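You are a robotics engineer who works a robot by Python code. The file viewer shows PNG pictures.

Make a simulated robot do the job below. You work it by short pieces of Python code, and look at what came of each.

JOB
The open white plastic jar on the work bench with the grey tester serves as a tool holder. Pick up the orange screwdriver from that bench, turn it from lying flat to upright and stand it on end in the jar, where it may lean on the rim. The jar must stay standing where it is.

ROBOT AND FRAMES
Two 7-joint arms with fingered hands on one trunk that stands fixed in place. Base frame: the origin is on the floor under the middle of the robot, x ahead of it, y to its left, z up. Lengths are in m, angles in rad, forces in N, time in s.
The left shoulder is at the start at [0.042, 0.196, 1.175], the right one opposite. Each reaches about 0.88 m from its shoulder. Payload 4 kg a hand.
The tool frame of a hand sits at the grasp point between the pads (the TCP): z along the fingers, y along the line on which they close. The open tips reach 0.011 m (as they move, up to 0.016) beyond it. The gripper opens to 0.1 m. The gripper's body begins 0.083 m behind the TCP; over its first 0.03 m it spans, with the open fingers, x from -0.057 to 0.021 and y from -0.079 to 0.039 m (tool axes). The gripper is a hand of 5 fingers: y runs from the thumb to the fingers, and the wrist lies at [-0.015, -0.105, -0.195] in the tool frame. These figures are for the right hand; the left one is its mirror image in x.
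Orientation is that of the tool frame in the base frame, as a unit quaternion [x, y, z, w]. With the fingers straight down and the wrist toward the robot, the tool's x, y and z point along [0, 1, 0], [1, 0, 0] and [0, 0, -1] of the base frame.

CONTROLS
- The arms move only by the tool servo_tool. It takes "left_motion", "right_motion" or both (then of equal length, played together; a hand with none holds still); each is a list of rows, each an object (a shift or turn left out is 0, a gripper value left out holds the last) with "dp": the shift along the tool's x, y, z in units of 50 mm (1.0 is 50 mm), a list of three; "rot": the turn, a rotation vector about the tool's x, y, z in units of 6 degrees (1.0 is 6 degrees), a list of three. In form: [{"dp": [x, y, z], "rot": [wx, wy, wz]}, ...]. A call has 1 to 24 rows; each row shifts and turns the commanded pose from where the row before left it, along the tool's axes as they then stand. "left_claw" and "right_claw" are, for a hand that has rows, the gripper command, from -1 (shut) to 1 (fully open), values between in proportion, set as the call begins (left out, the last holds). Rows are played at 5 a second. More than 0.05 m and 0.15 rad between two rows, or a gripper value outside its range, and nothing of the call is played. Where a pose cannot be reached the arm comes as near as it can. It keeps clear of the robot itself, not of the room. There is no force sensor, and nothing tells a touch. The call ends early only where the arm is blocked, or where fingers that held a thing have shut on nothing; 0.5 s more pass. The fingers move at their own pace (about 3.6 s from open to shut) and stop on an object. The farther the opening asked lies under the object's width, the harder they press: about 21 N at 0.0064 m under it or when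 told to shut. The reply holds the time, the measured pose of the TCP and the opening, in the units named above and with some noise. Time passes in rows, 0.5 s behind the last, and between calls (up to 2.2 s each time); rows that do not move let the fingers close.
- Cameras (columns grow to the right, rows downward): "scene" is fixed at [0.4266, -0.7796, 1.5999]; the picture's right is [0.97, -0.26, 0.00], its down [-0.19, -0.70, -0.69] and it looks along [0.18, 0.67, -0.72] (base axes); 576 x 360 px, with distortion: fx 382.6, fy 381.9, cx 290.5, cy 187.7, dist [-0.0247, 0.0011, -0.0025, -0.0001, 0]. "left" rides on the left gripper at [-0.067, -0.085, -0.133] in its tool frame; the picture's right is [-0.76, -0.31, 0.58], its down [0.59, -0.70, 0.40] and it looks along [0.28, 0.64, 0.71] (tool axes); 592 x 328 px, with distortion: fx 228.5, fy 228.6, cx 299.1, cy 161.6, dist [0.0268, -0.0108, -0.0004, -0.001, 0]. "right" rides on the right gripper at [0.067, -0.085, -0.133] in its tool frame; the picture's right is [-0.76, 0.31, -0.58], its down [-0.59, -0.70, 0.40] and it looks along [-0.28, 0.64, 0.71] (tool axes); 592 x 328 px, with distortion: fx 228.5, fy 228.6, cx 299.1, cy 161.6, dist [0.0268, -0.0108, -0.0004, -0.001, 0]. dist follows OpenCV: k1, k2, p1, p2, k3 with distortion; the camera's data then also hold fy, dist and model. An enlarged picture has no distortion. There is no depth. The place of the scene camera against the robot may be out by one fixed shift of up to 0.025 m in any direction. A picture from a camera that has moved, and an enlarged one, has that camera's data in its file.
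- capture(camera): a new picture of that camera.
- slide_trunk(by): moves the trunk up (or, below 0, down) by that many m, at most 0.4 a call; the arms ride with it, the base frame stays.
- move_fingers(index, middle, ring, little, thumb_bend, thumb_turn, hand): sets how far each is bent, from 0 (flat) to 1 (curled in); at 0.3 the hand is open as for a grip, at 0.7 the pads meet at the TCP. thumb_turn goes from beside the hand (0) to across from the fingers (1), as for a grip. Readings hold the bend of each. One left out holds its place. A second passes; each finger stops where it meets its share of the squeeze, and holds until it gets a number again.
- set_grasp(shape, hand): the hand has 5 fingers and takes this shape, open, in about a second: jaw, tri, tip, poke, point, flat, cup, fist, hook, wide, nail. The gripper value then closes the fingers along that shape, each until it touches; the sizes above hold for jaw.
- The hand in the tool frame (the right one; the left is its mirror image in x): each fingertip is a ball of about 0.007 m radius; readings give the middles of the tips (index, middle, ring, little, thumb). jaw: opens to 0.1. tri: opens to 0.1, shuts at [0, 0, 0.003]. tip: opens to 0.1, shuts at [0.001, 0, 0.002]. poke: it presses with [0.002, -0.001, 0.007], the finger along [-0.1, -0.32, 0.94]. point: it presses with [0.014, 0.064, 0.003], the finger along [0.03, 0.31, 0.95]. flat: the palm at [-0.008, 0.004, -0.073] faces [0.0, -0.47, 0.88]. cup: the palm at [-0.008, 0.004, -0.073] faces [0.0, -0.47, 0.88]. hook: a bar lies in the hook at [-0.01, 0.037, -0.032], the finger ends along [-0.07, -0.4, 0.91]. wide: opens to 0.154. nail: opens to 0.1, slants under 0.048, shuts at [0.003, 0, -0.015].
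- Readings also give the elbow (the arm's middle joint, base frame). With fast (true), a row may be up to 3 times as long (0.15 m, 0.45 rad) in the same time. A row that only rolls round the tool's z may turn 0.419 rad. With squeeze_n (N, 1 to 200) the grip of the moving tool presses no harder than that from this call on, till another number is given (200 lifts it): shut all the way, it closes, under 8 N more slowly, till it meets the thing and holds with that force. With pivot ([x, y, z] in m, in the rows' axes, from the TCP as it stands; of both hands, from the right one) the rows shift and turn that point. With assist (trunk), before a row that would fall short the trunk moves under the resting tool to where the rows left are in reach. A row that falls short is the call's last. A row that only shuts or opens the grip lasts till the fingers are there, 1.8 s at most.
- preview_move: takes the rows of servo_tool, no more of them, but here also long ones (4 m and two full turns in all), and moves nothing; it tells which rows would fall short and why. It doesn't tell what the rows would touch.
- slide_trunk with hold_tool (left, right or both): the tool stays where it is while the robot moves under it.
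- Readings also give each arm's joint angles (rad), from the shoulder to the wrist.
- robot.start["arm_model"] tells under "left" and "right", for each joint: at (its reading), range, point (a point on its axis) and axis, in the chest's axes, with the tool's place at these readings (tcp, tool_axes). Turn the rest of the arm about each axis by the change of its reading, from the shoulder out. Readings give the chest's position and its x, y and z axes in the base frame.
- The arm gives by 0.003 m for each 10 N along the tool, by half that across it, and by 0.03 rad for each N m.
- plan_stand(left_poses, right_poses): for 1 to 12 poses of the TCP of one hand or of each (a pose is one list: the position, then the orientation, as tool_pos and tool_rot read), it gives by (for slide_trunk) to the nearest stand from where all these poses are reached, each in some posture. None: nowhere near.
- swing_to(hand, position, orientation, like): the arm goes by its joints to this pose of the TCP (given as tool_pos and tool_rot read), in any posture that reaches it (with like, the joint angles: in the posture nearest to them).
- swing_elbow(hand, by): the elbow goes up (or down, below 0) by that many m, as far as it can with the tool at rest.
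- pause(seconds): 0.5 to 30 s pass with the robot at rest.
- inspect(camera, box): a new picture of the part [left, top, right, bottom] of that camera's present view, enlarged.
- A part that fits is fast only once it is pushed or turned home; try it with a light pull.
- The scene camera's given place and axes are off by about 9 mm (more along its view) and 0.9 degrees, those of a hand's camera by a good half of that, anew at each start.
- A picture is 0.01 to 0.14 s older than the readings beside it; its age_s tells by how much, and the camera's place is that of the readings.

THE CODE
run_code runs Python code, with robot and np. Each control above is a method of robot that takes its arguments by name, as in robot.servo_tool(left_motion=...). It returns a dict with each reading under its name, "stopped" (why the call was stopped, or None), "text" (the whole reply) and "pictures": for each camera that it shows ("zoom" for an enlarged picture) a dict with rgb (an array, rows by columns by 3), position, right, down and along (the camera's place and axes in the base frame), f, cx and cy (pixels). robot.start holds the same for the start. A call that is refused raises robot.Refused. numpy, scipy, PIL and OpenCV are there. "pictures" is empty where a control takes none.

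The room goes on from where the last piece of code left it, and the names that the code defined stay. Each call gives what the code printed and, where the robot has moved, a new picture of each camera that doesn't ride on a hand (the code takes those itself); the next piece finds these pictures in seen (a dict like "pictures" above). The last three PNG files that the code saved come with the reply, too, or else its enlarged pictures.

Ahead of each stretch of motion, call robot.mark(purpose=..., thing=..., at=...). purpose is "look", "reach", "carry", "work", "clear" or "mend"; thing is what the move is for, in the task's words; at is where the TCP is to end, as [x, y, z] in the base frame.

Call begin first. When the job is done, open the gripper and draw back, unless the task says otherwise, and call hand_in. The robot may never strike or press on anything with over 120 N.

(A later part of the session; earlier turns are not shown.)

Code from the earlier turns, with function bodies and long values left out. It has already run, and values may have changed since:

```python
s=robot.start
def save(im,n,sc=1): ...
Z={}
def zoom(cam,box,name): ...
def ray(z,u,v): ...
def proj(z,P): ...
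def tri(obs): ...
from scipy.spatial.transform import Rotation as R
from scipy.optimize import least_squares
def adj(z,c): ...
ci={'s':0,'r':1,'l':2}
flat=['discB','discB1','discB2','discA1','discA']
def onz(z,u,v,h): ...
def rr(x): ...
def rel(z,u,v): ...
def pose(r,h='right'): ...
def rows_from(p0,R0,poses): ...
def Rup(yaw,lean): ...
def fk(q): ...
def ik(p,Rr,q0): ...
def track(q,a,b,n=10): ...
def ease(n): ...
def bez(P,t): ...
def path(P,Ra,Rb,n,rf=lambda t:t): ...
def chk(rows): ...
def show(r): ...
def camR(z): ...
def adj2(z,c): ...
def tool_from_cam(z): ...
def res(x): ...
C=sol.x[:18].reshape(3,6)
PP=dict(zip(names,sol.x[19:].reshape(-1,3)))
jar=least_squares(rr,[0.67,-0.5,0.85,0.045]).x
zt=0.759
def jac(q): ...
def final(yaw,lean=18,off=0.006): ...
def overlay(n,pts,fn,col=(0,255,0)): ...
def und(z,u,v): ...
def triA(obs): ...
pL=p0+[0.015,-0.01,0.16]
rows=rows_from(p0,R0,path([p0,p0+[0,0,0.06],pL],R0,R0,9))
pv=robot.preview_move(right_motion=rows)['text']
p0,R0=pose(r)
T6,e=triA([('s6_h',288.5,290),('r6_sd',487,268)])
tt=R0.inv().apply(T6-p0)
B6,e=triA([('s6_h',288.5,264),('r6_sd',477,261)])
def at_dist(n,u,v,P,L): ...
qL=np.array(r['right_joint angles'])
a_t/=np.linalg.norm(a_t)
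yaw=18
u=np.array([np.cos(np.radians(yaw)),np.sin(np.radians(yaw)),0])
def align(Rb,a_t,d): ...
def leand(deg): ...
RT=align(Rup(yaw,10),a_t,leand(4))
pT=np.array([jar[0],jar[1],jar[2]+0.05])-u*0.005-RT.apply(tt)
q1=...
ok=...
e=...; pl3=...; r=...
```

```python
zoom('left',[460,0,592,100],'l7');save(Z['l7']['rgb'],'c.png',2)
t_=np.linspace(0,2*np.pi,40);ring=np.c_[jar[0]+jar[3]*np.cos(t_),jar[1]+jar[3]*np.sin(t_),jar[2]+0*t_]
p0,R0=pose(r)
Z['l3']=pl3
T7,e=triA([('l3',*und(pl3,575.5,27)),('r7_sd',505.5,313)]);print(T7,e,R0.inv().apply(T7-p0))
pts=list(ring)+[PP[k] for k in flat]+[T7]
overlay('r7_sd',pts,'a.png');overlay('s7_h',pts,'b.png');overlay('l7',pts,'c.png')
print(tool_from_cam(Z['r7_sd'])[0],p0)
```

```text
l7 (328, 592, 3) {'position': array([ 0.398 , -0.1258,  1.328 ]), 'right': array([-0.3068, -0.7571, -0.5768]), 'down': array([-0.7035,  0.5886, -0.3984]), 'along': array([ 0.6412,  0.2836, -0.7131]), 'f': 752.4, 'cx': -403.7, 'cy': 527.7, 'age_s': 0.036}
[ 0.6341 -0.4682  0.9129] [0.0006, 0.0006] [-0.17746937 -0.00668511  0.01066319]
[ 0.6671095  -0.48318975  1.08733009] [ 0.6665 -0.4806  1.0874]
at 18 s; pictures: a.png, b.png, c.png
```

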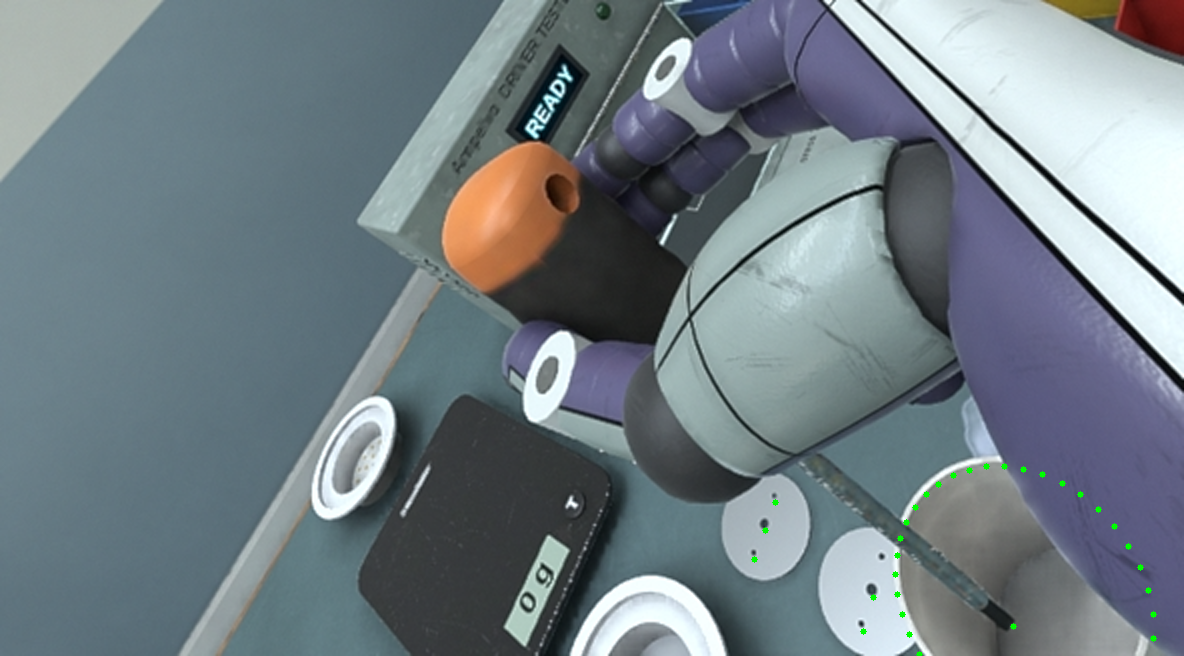

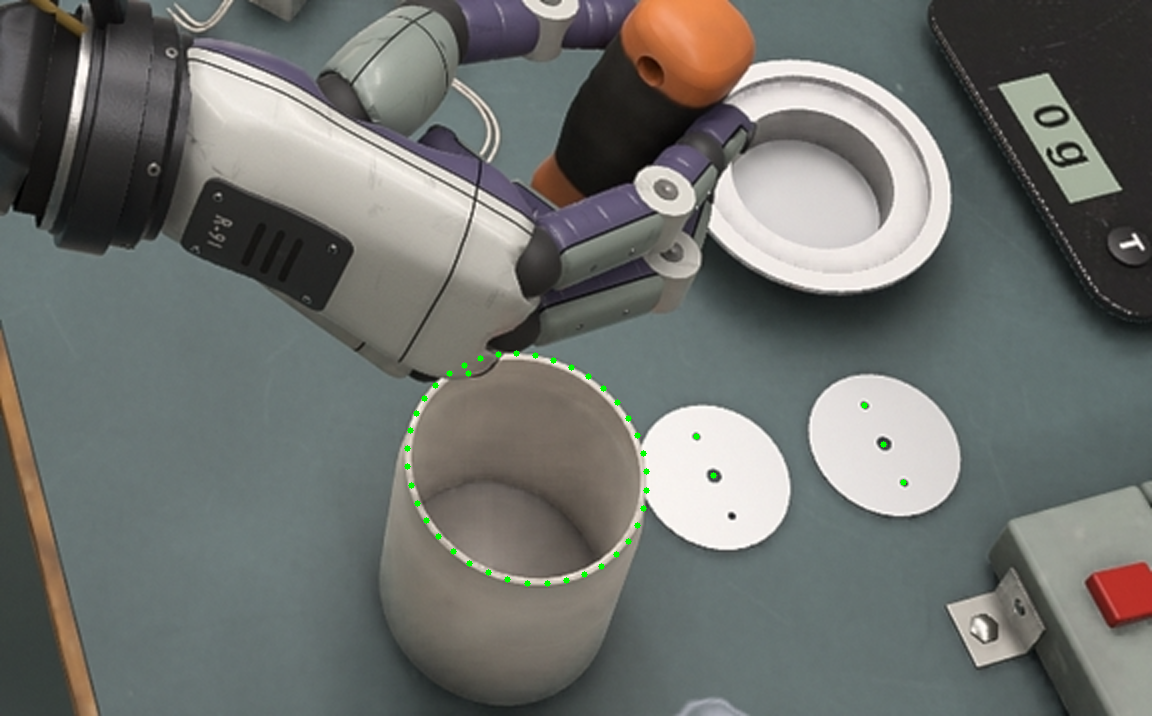

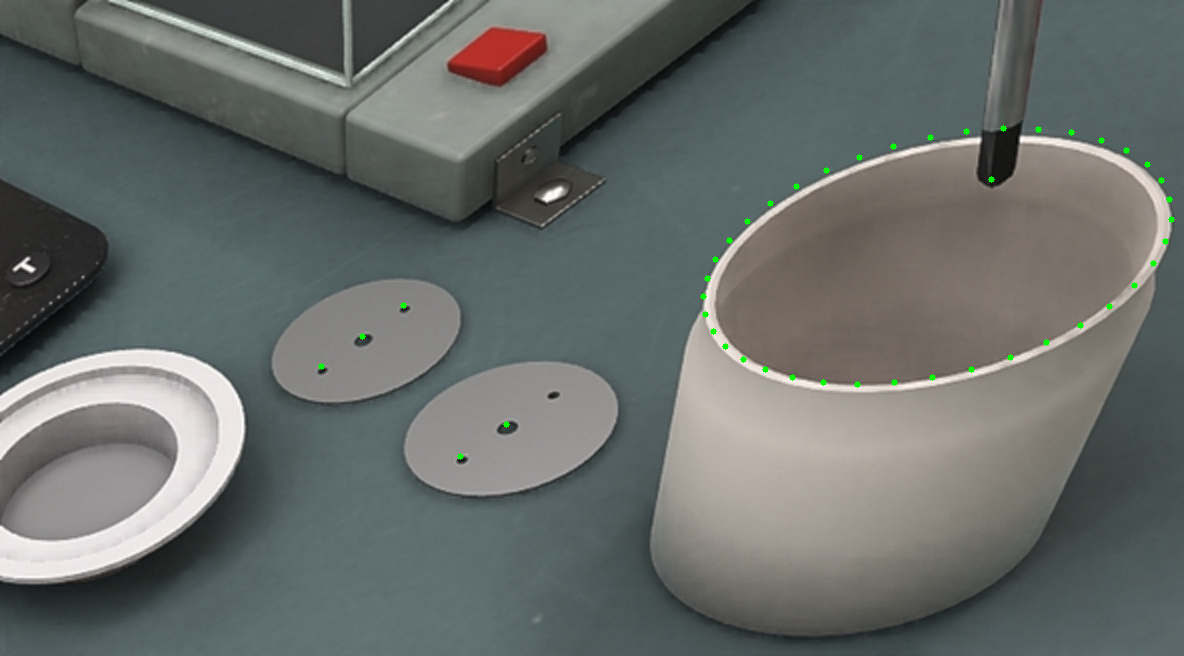

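```python
tt=np.array([-0.175,-0.0067,0.0100]);a_t=np.array([0,-0.003,-0.002])-tt;a_t/=np.linalg.norm(a_t)
yaw=3;u=np.array([np.cos(np.radians(yaw)),np.sin(np.radians(yaw)),0])
jc=np.array([jar[0]-0.0005,jar[1],0])
RF=align(R0,a_t,leand(15))
tipA=jc-u*0.007+[0,0,zt+0.003+0.013]
tip0=p0+R0.apply(tt)
tp=path([tip0,np.r_[tipA[:2],0.89],np.r_[tipA[:2],0.85],tipA],R0,RF,11)
ps=[(a-b.apply(tt),b) for a,b in tp]
print([np.round(a-jc,3).tolist() for a,b in tp]);print(ps[-1][0],np.degrees((RF*R0.inv()).magnitude()))
rows=rows_from(p0,R0,ps)
ext=[(ps[-1][0]+[0.003,0,-0.014],RF),(ps[-1][0]+RF.apply([0.01,0,-0.04]),RF),(ps[-1][0]+RF.apply([0.07,0,-0.14]),RF)]
pv=robot.preview_move(right_motion=rows_from(p0,R0,ps+ext))['text'];print(pv)
for q_ in([-0.055,0.03,-0.02],[-0.058,0,-0.05],[-0.058,0.04,-0.08]):print((ext[0][0]+RF.apply(q_)-jc).round(3))
if pv.startswith('every'):
    robot.mark(purpose='carry',thing='orange screwdriver into the jar',at=ps[-1][0].tolist())
    r=robot.servo_tool(right_motion=rows);show(r)
    zoom('right',[210,130,440,328],'r8_sd');zoom('scene',[290,260,430,360],'s8_h');zoom('left',[460,0,592,100],'l8')
    p0,R0=pose(r);pts=list(ring)+[PP[k] for k in flat]+[p0+R0.apply(tt+a_t*s_) for s_ in(0,0.1015,0.204)]
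    overlay('r8_sd',pts,'a.png');overlay('s8_h',pts,'b.png');overlay('l8',pts,'c.png')
```

```text
[[-0.019, 0.014, 0.914], [-0.017, 0.012, 0.909], [-0.014, 0.008, 0.9], [-0.012, 0.005, 0.888], [-0.009, 0.003, 0.873], [-0.008, 0.001, 0.854], [-0.007, 0.0, 0.833], [-0.007, -0.0, 0.812], [-0.007, -0.0, 0.793], [-0.007, -0.0, 0.78], [-0.007, -0.0, 0.775]]
[ 0.69514033 -0.48403315  0.94369974] 6.583462680200667
every row is in reach
right fingertips at the last pose, as now bent (base frame): [[0.602, -0.542, 1.06], [0.598, -0.54, 1.045], [0.527, -0.524, 1.051], [0.518, -0.53, 1.044], [0.586, -0.502, 1.056]]
[ 0.018 -0.038  0.882]
[-0.019 -0.019  0.891]
[-0.034 -0.066  0.898]
{'stopped': None, 't': 21.3, 'right_tool_pos': [0.6948, -0.4848, 0.9422], 'right_tool_rot': [0.803, 0.115, 0.574, -0.112], 'right_gripper_width': 0.0238, 'right_shape': 'tri', 'right_bend': [0.63, 0.62, 1.0, 1.0, 0.58, 1.0], 'right_fingertips': [[0.0076, 0.0186, 0.0029], [-0.007, 0.0171, 0.0056], [-0.0232, -0.0199, -0.0551], [-0.0321, -0.0167, -0.0624], [0.0004, -0.0246, 0.0032]], 'right_joint angles': [1.304, 1.255, -1.447, 1.564, 0.047, -0.641, 2.995], 'right_elbow': [0.1814, -0.5129, 1.073], "right joints allow a turn about the tool's z of": [2.443, -0.698], 'chest position': [0.0332, -0.0002, 1.121]}
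r8_sd (328, 592, 3) {'position': array([ 0.5685, -0.4422,  1.0525]), 'right': array([-0.6608, -0.5126, -0.5484]), 'down': array([-0.0474,  0.7576, -0.651 ]), 'along': array([ 0.7491, -0.4042, -0.5249]), 'f': 382.2, 'cx': 253.0, 'cy': 52.7, 'age_s': 0.017}
s8_h (358, 576, 3) {'position': array([ 0.4266, -0.7796,  1.5999]), 'right': array([ 0.9664, -0.2569,  0.    ]), 'down': array([-0.1854, -0.6974, -0.6923]), 'along': array([ 0.1778,  0.6691, -0.7216]), 'f': 1342.4, 'cx': 41.4, 'cy': -255.0, 'age_s': 0.036}
l8 (328, 592, 3) {'position': array([ 0.4005, -0.1253,  1.3286]), 'right': array([-0.3082, -0.756 , -0.5775]), 'down': array([-0.7023,  0.5903, -0.3979]), 'along': array([ 0.6416,  0.283 , -0.7128]), 'f': 752.4, 'cx': -403.7, 'cy': 527.7, 'age_s': 0.033}
at 21 s; pictures: scene, a.png, b.png, c.png
```

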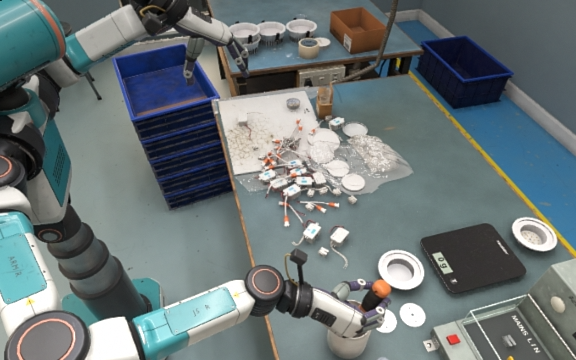

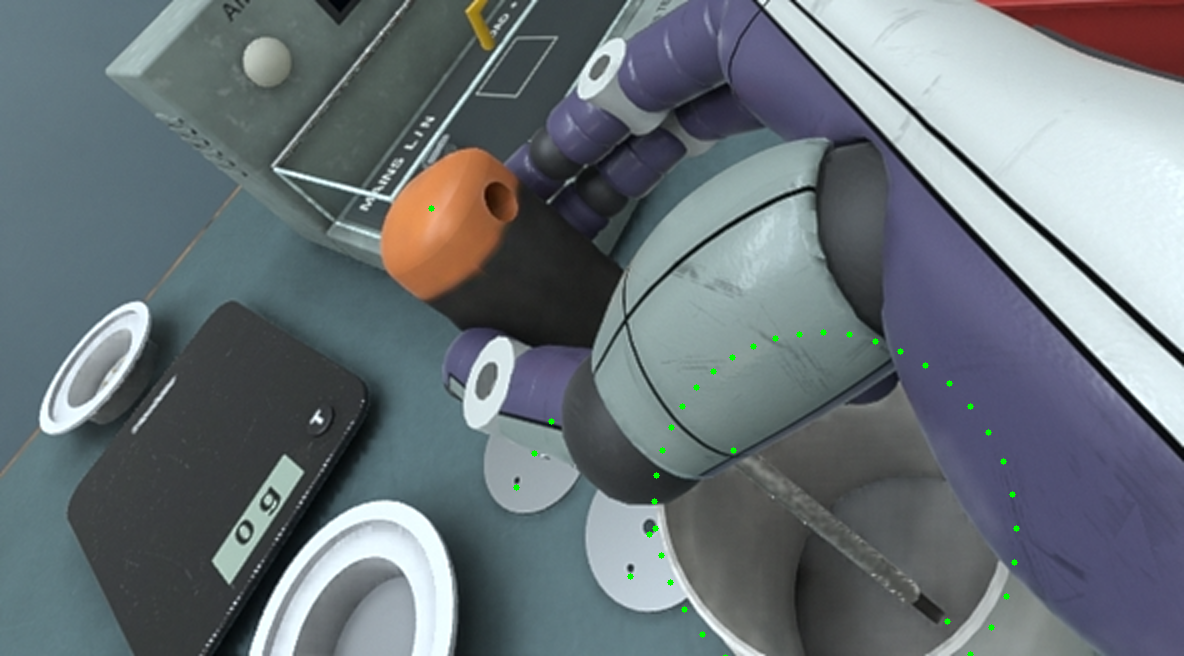

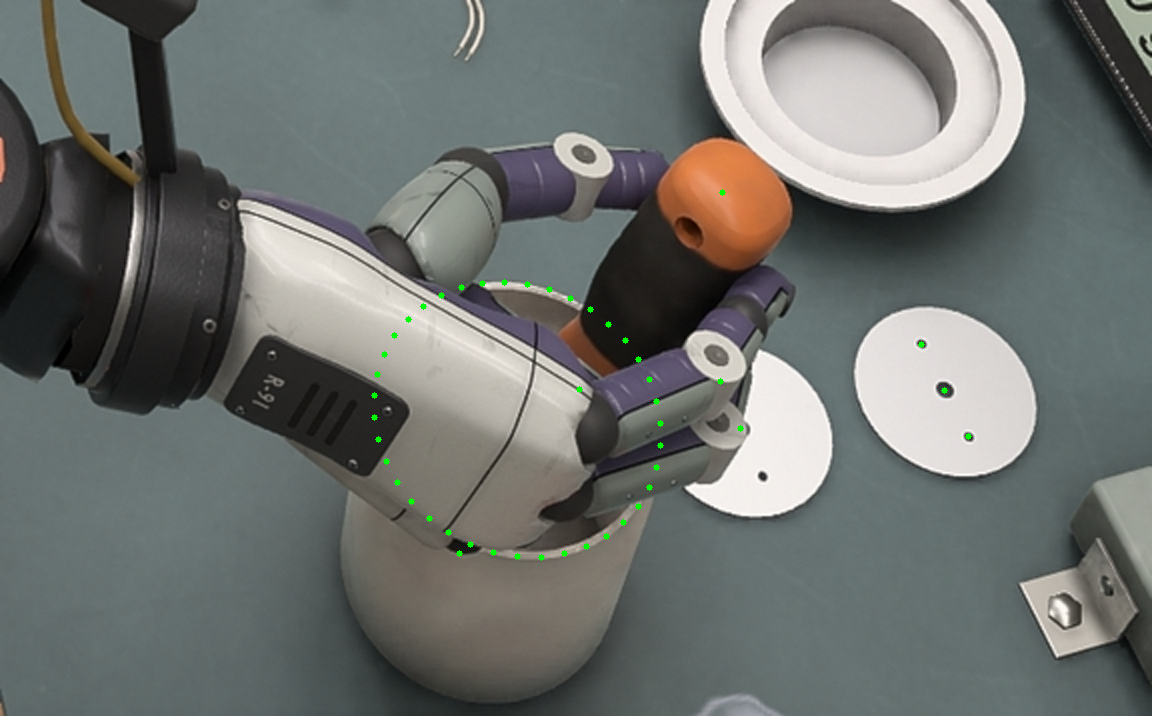

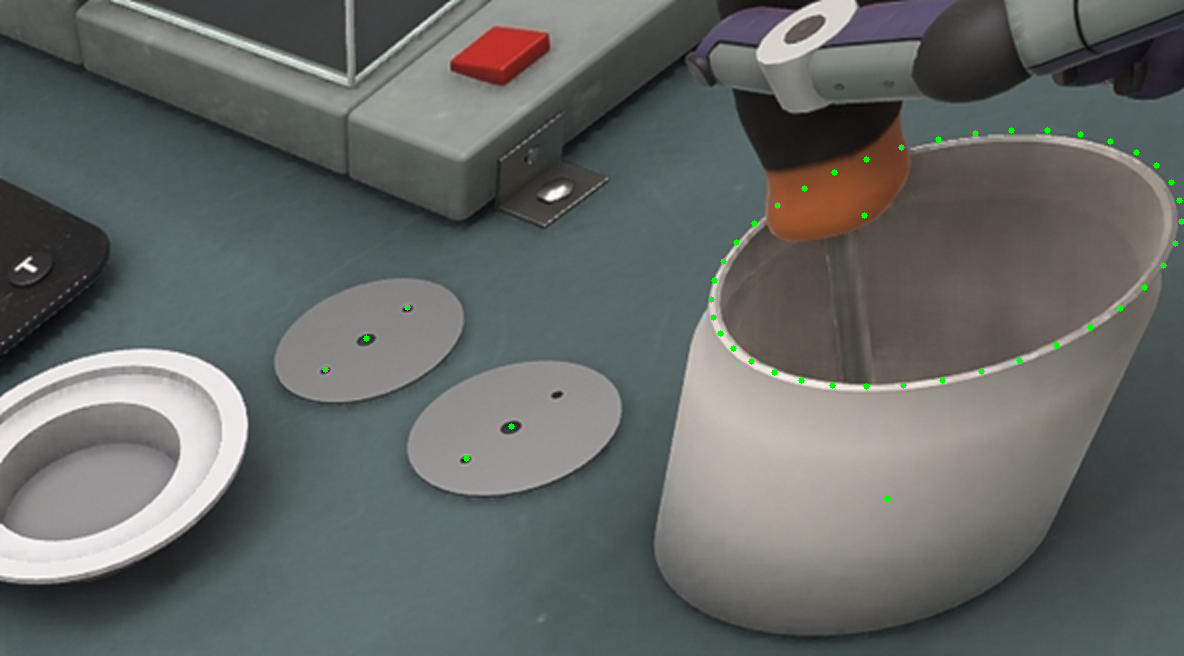

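```python
A8={n:adj2(Z[n],C[ci[n[0]]]) for n in('r8_sd','s8_h','l8')}
# tie the two hand pictures to the scene frame by the discs and the rim
def tie(n,pts,rimpts):
    def f(x):
        z=adj2(A8[n],x);o=[]
        for k,u_,v_ in pts:o+=list(proj(z,PP[k])-[u_/2,v_/2])
        for u_,v_ in rimpts:o.append((np.linalg.norm(onz(z,u_/2,v_/2,jar[2])[:2]-jar[:2])-0.0395)/0.0005)
        return np.r_[o,x[:3]/0.002,x[3:]/0.003]
    x=least_squares(f,np.zeros(6)).x;print(n,x.round(4));A8[n]=adj2(A8[n],x)
tie('r8_sd',[('discB1',517,481),('discA',649,526),('discA1',631,568)],[(659,520),(680,592),(728,650),(950,650),(1003,570)])
tie('l8',[('discB',366,339),('discB1',325,371),('discB2',407,309),('discA',510,427),('discA1',465,461)],[(716,305),(1020,139),(1170,220),(870,387),(1050,349),(790,375)])
def ldist(n,u_,v_,T,a):
    o,d=ray(A8[n],u_/2,v_/2);m=np.cross(a,d);return (o-T)@m/np.linalg.norm(m)
def f(x):
    T=x[:3];a=np.r_[x[3:],1];a/=np.linalg.norm(a)
    o=list((proj(A8['r8_sd'],T)-[941/2,618/2])/1.5)+list((proj(A8['s8_h'],T+a*0.204)-[731/2,190/2])/4)
    o+=[ldist(n,u_,v_,T,a)/0.0006 for n,u_,v_ in[('r8_sd',760,470),('l8',842,245),('l8',855,378)]]
    o+=[ldist(n,u_,v_,T,a)/0.001 for n,u_,v_ in[('r8_sd',470,232),('s8_h',712,215)]]
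    return o
so=least_squares(f,np.r_[p0+R0.apply(tt),0.27,0]);T8=so.x[:3];a8=np.r_[so.x[3:],1];a8/=np.linalg.norm(a8)
print(T8,a8,np.round(so.fun,1),'rel',T8[:2]-jar[:2],'pred',p0+R0.apply(tt))
inner=np.c_[jar[0]+0.0385*np.cos(np.linspace(0,6.28,360)),jar[1]+0.0385*np.sin(np.linspace(0,6.28,360)),np.full(360,jar[2])]
for dz_ in(0,0.006,T8[2]-0.762):
    d=inner-(T8-[0,0,dz_]);s_=d@a8;rad=np.linalg.norm(d-np.outer(s_,a8),axis=1);i=rad.argmin();print(dz_,i,s_[i].round(4),rad[i].round(4))
```

```text
r8_sd [ 0.0012  0.0009  0.0006 -0.005  -0.0025  0.0008]
l8 [-0.     -0.0013 -0.0001 -0.0019  0.0011 -0.0011]
[ 0.64986372 -0.48438125  0.76698423] [0.25452746 0.01058038 0.96700767] [-0.8 -0.1 -0.6  1.5 -1.4  1.4  0.5 -1.5  1. ] rel [-0.00470174 -0.00057802] pred [ 0.64660046 -0.48514595  0.77353888]
0 1 0.1061 0.0167
0.006 1 0.1119 0.0152
0.004984231075271128 1 0.1109 0.0155
at 21 s; pictures: none, as the robot has not moved
```

```python
p0,R0=pose(r);pD=p0+[-0.0005,0,-0.008]
robot.mark(purpose='carry',thing='orange screwdriver into the jar',at=pD.tolist())
r=robot.servo_tool(right_motion=rows_from(p0,R0,path([p0,pD],R0,R0,3)));show(r)
zoom('right',[210,130,440,328],'r9_sd');save(Z['r9_sd']['rgb'],'a.png',2)
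if r['stopped'] is None:
    robot.mark(purpose='clear',thing='orange screwdriver',at=pD.tolist())
    r=robot.servo_tool(right_motion=[{'dp':[0,0,0],'rot':[0,0,0]}],right_claw=0.3);show(r)
    z=robot.inspect(camera='right',box=[210,130,440,328])['pictures']['zoom'];Z['r10']=z;save(z['rgb'],'b.png',2)
    z=robot.inspect(camera='left',box=[460,0,592,100])['pictures']['zoom'];Z['l10']=z;save(z['rgb'],'c.png',2)
```

```text
{'stopped': None, 't': 22.4, 'right_tool_pos': [0.6941, -0.4842, 0.9356], 'right_tool_rot': [0.802, 0.115, 0.575, -0.112], 'right_gripper_width': 0.0238, 'right_shape': 'tri', 'right_bend': [0.63, 0.62, 1.0, 1.0, 0.58, 1.0], 'right_fingertips': [[0.0076, 0.0186, 0.0029], [-0.007, 0.0171, 0.0056], [-0.0232, -0.0199, -0.0551], [-0.0321, -0.0167, -0.0624], [0.0004, -0.0246, 0.0032]], 'right_joint angles': [1.199, 1.248, -1.332, 1.559, 0.033, -0.635, 2.967], 'right_elbow': [0.1775, -0.5126, 1.0612], "right joints allow a turn about the tool's z of": [2.443, -0.698], 'chest position': [0.0337, -0.0003, 1.1204]}
r9_sd (328, 592, 3) {'position': array([ 0.5672, -0.4428,  1.0464]), 'right': array([-0.6596, -0.5136, -0.5487]), 'down': array([-0.0473,  0.7569, -0.6517]), 'along': array([ 0.75  , -0.404 , -0.5236]), 'f': 382.2, 'cx': 253.0, 'cy': 52.7, 'age_s': 0.017}
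{'stopped': None, 't': 24.3, 'right_tool_pos': [0.694, -0.4875, 0.936], 'right_tool_rot': [0.803, 0.115, 0.574, -0.112], 'right_gripper_width': 0.0649, 'right_shape': 'tri', 'right_bend': [0.44, 0.44, 0.94, 0.96, 0.43, 1.0], 'right_fingertips': [[0.0081, 0.0413, 0.0036], [-0.0091, 0.0395, 0.0044], [-0.0236, -0.0169, -0.0405], [-0.0329, -0.0167, -0.0484], [-0.0003, -0.0396, 0.0035]], 'right_joint angles': [1.199, 1.248, -1.332, 1.559, 0.037, -0.634, 2.965], 'right_elbow': [0.1789, -0.5106, 1.0613], "right joints allow a turn about the tool's z of": [2.443, -0.698], 'chest position': [0.0336, -0.0002, 1.1204]}
at 24 s; pictures: scene, a.png, b.png, c.png
```

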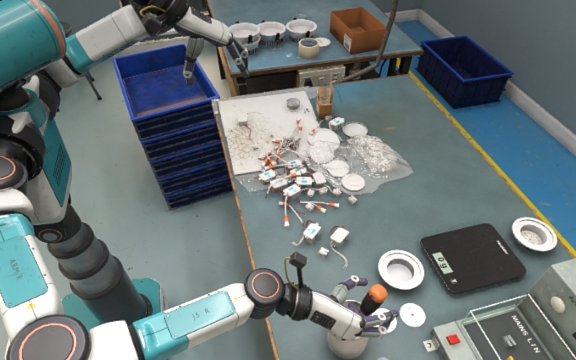

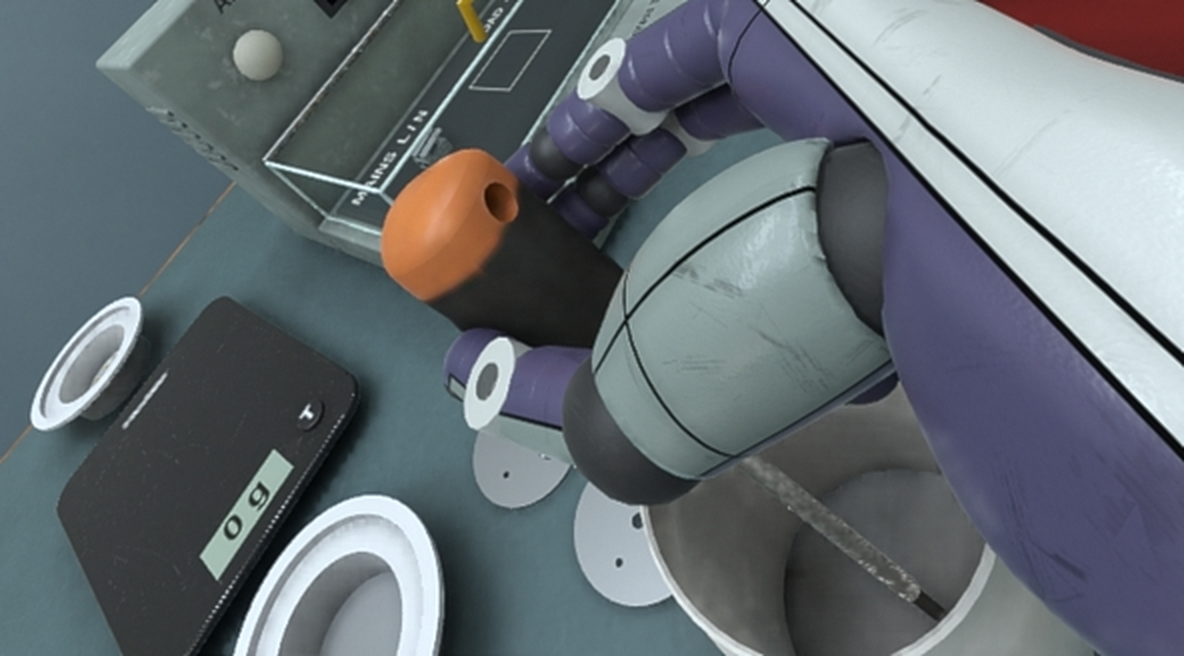

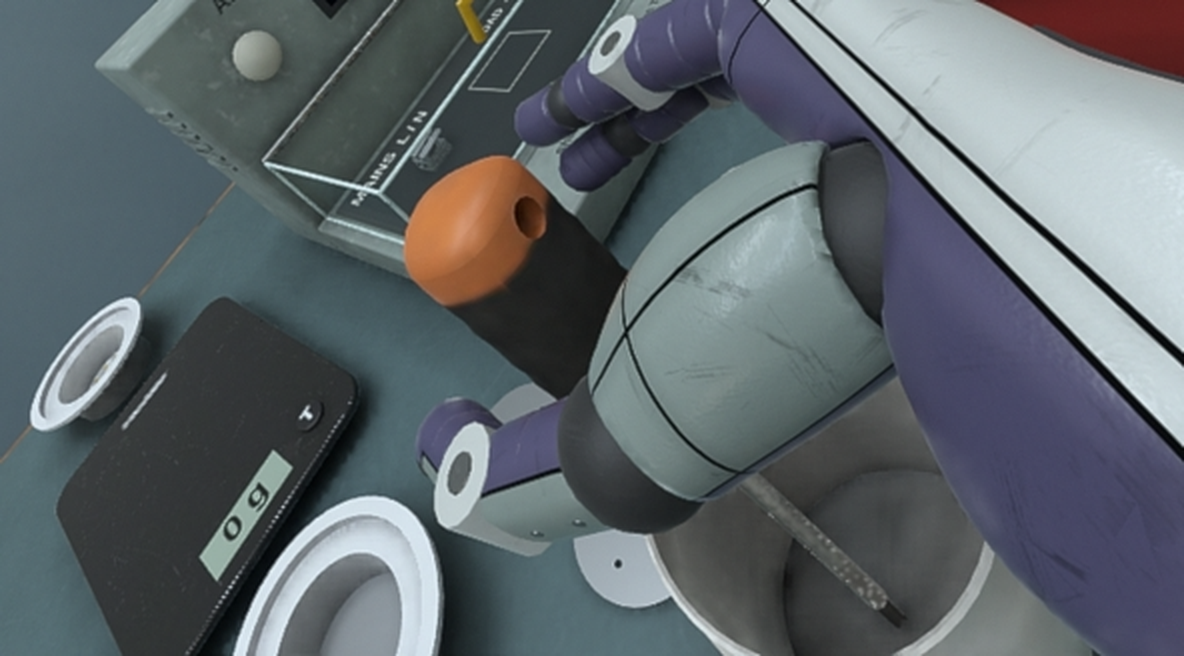

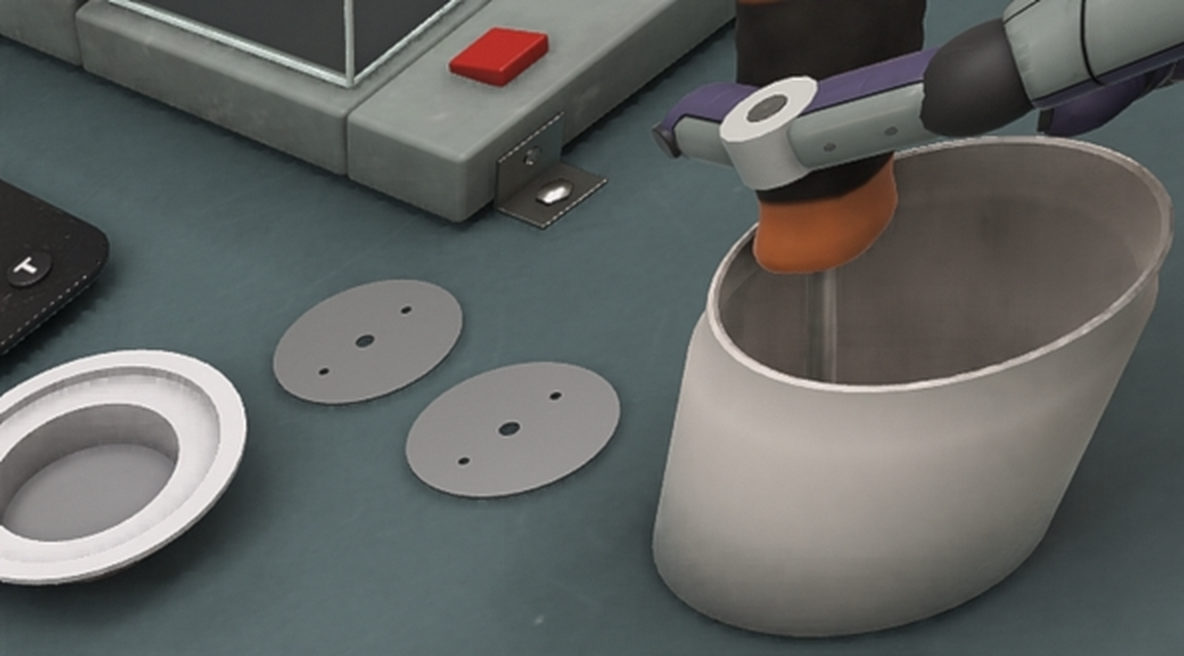

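```python
p0,R0=pose(r);pB=p0+R0.apply([0.06,-0.03,-0.16])
rows=rows_from(p0,R0,path([p0,p0+R0.apply([0.012,0,-0.08]),pB],R0,R0,9))
pv=robot.preview_move(right_motion=rows)['text'];print(pv,pB)
if pv.startswith('every'):
    robot.mark(purpose='clear',thing='orange screwdriver',at=pB.tolist())
    r=robot.servo_tool(right_motion=rows,right_claw=1);show(r)
    for cam,box,n,fn in(('scene',[290,260,430,360],'s11','a.png'),('right',[150,80,440,328],'r11','b.png'),('left',[460,0,592,100],'l11','c.png')):
        Z[n]=robot.inspect(camera=cam,box=box)['pictures']['zoom'];overlay(n,list(ring)+[PP[k] for k in flat],fn)
```

```text
every row is in reach
right fingertips at the last pose, as now bent (base frame): [[0.577, -0.541, 1.049], [0.572, -0.539, 1.033], [0.509, -0.501, 1.035], [0.5, -0.505, 1.029], [0.549, -0.464, 1.045]] [ 0.56011493 -0.50557942  1.04484816]
{'stopped': None, 't': 27.3, 'right_tool_pos': [0.5586, -0.5061, 1.0432], 'right_tool_rot': [0.803, 0.115, 0.574, -0.112], 'right_gripper_width': 0.0997, 'right_shape': 'tri', 'right_bend': [0.3, 0.3, 0.94, 0.96, 0.28, 0.98], 'right_fingertips': [[0.0088, 0.0552, 0.0002], [-0.0094, 0.0566, 0.0032], [-0.0236, -0.0169, -0.0405], [-0.0329, -0.0167, -0.0484], [-0.0006, -0.0574, 0.0032]], 'right_joint angles': [1.213, 1.714, -1.222, 2.033, 0.302, -0.675, 2.833], 'right_elbow': [0.0381, -0.5418, 1.1373], "right joints allow a turn about the tool's z of": [1.92, -0.524], 'chest position': [0.0334, -0.0002, 1.1205]}
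at 27 s; pictures: scene, a.png, b.png, c.png
```

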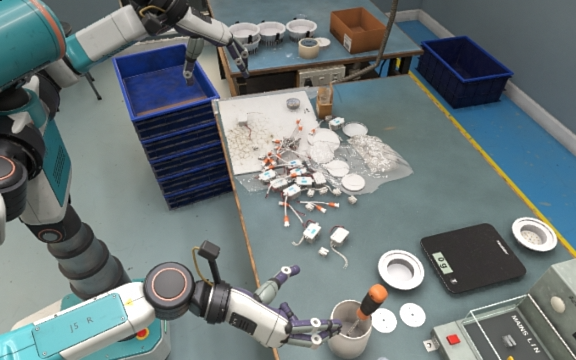

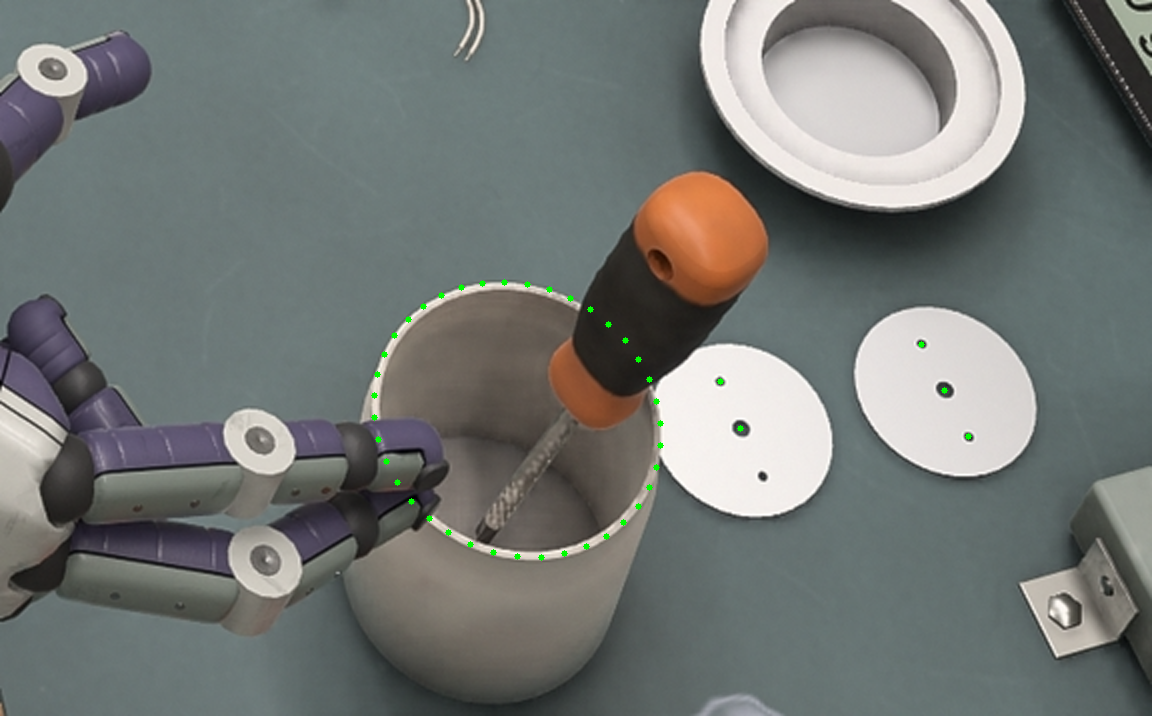

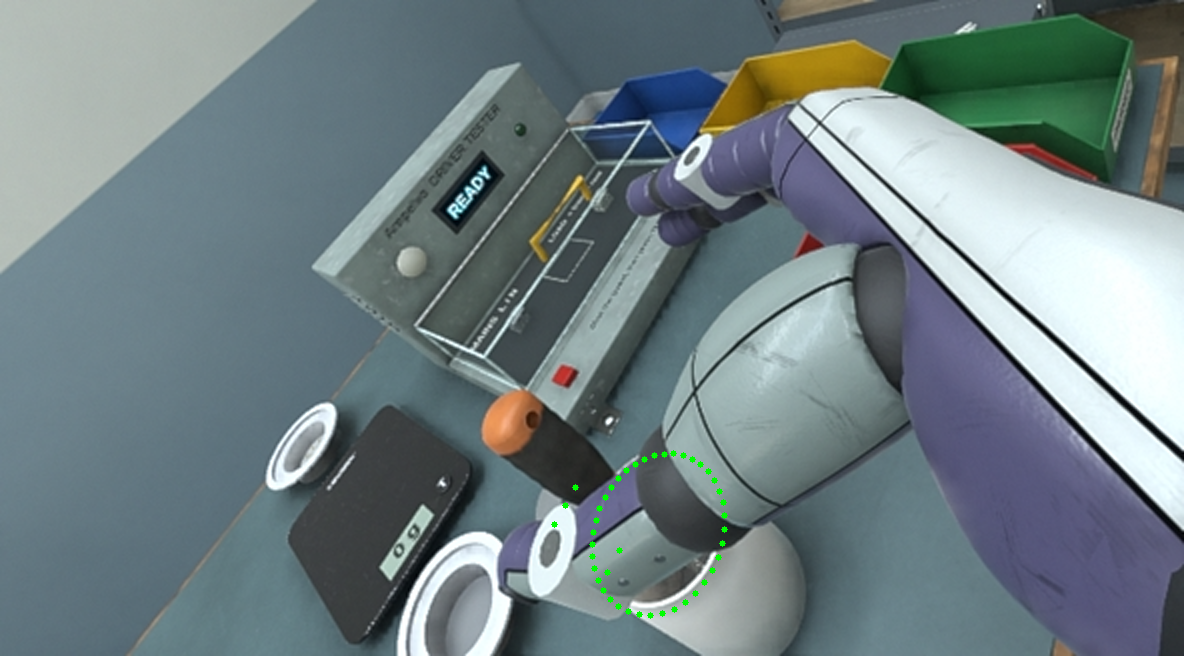

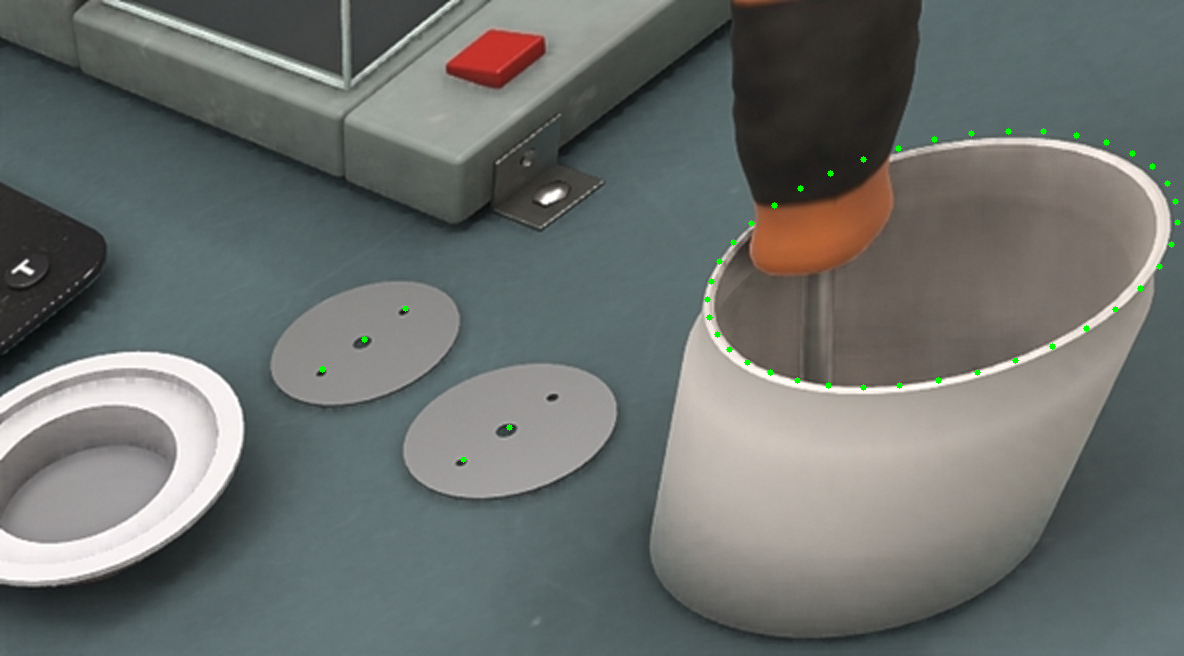

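```python
top_,e=triA([('s11',706/2,222/2),('r11',506/2,414/2)]);print('handle end',top_,e)
tp_=onz(adj2(Z['r10'],C[1]),902/2,622/2,0.762);d=top_-tp_;print('tip',tp_,'length',np.linalg.norm(d),'lean',np.degrees(np.arccos(d[2]/np.linalg.norm(d))))
a=s['pictures']['scene']['rgb'].astype(float);b=robot.capture(camera='scene')['pictures']['scene']['rgb'].astype(float)
save(np.clip(np.abs(a-b)*3,0,255),'diff.png',2)
```

```text
handle end [ 0.6943 -0.4863  0.9625] [0.001, 0.001]
tip [ 0.65799353 -0.48057678  0.762     ] length 0.20384102946149685 lean 10.387880827802485
at 27 s; pictures: diff.png
```

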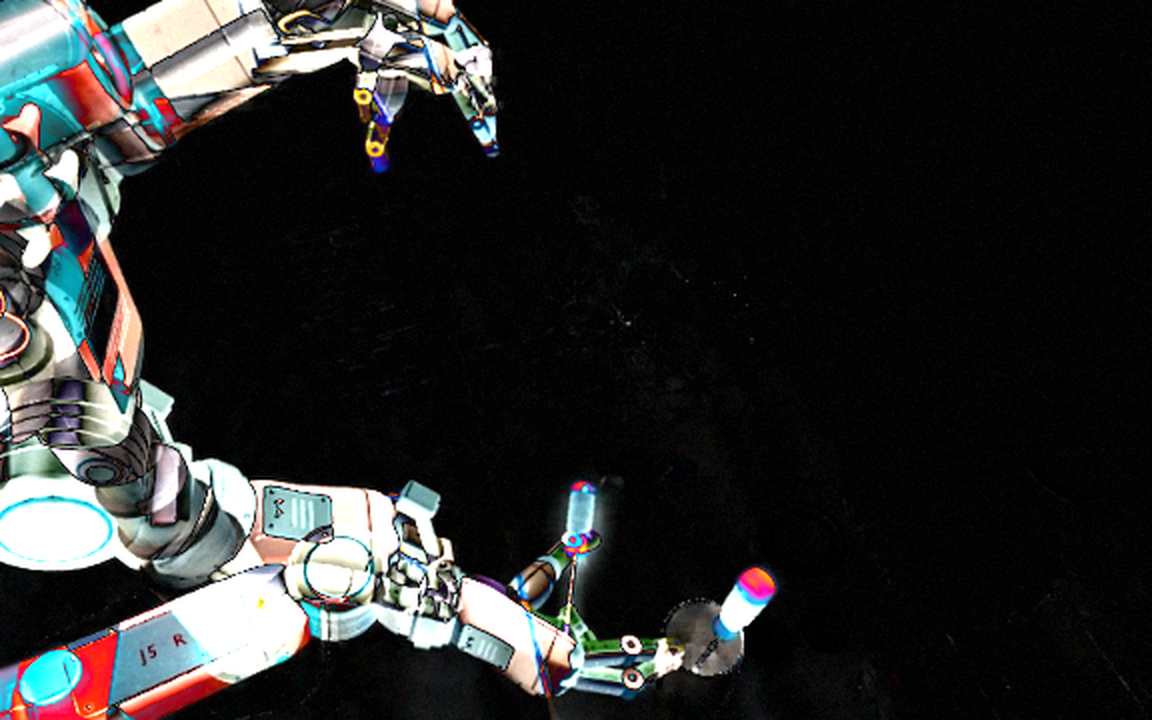

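Request:
hand_in()

```text
Handed in.
```

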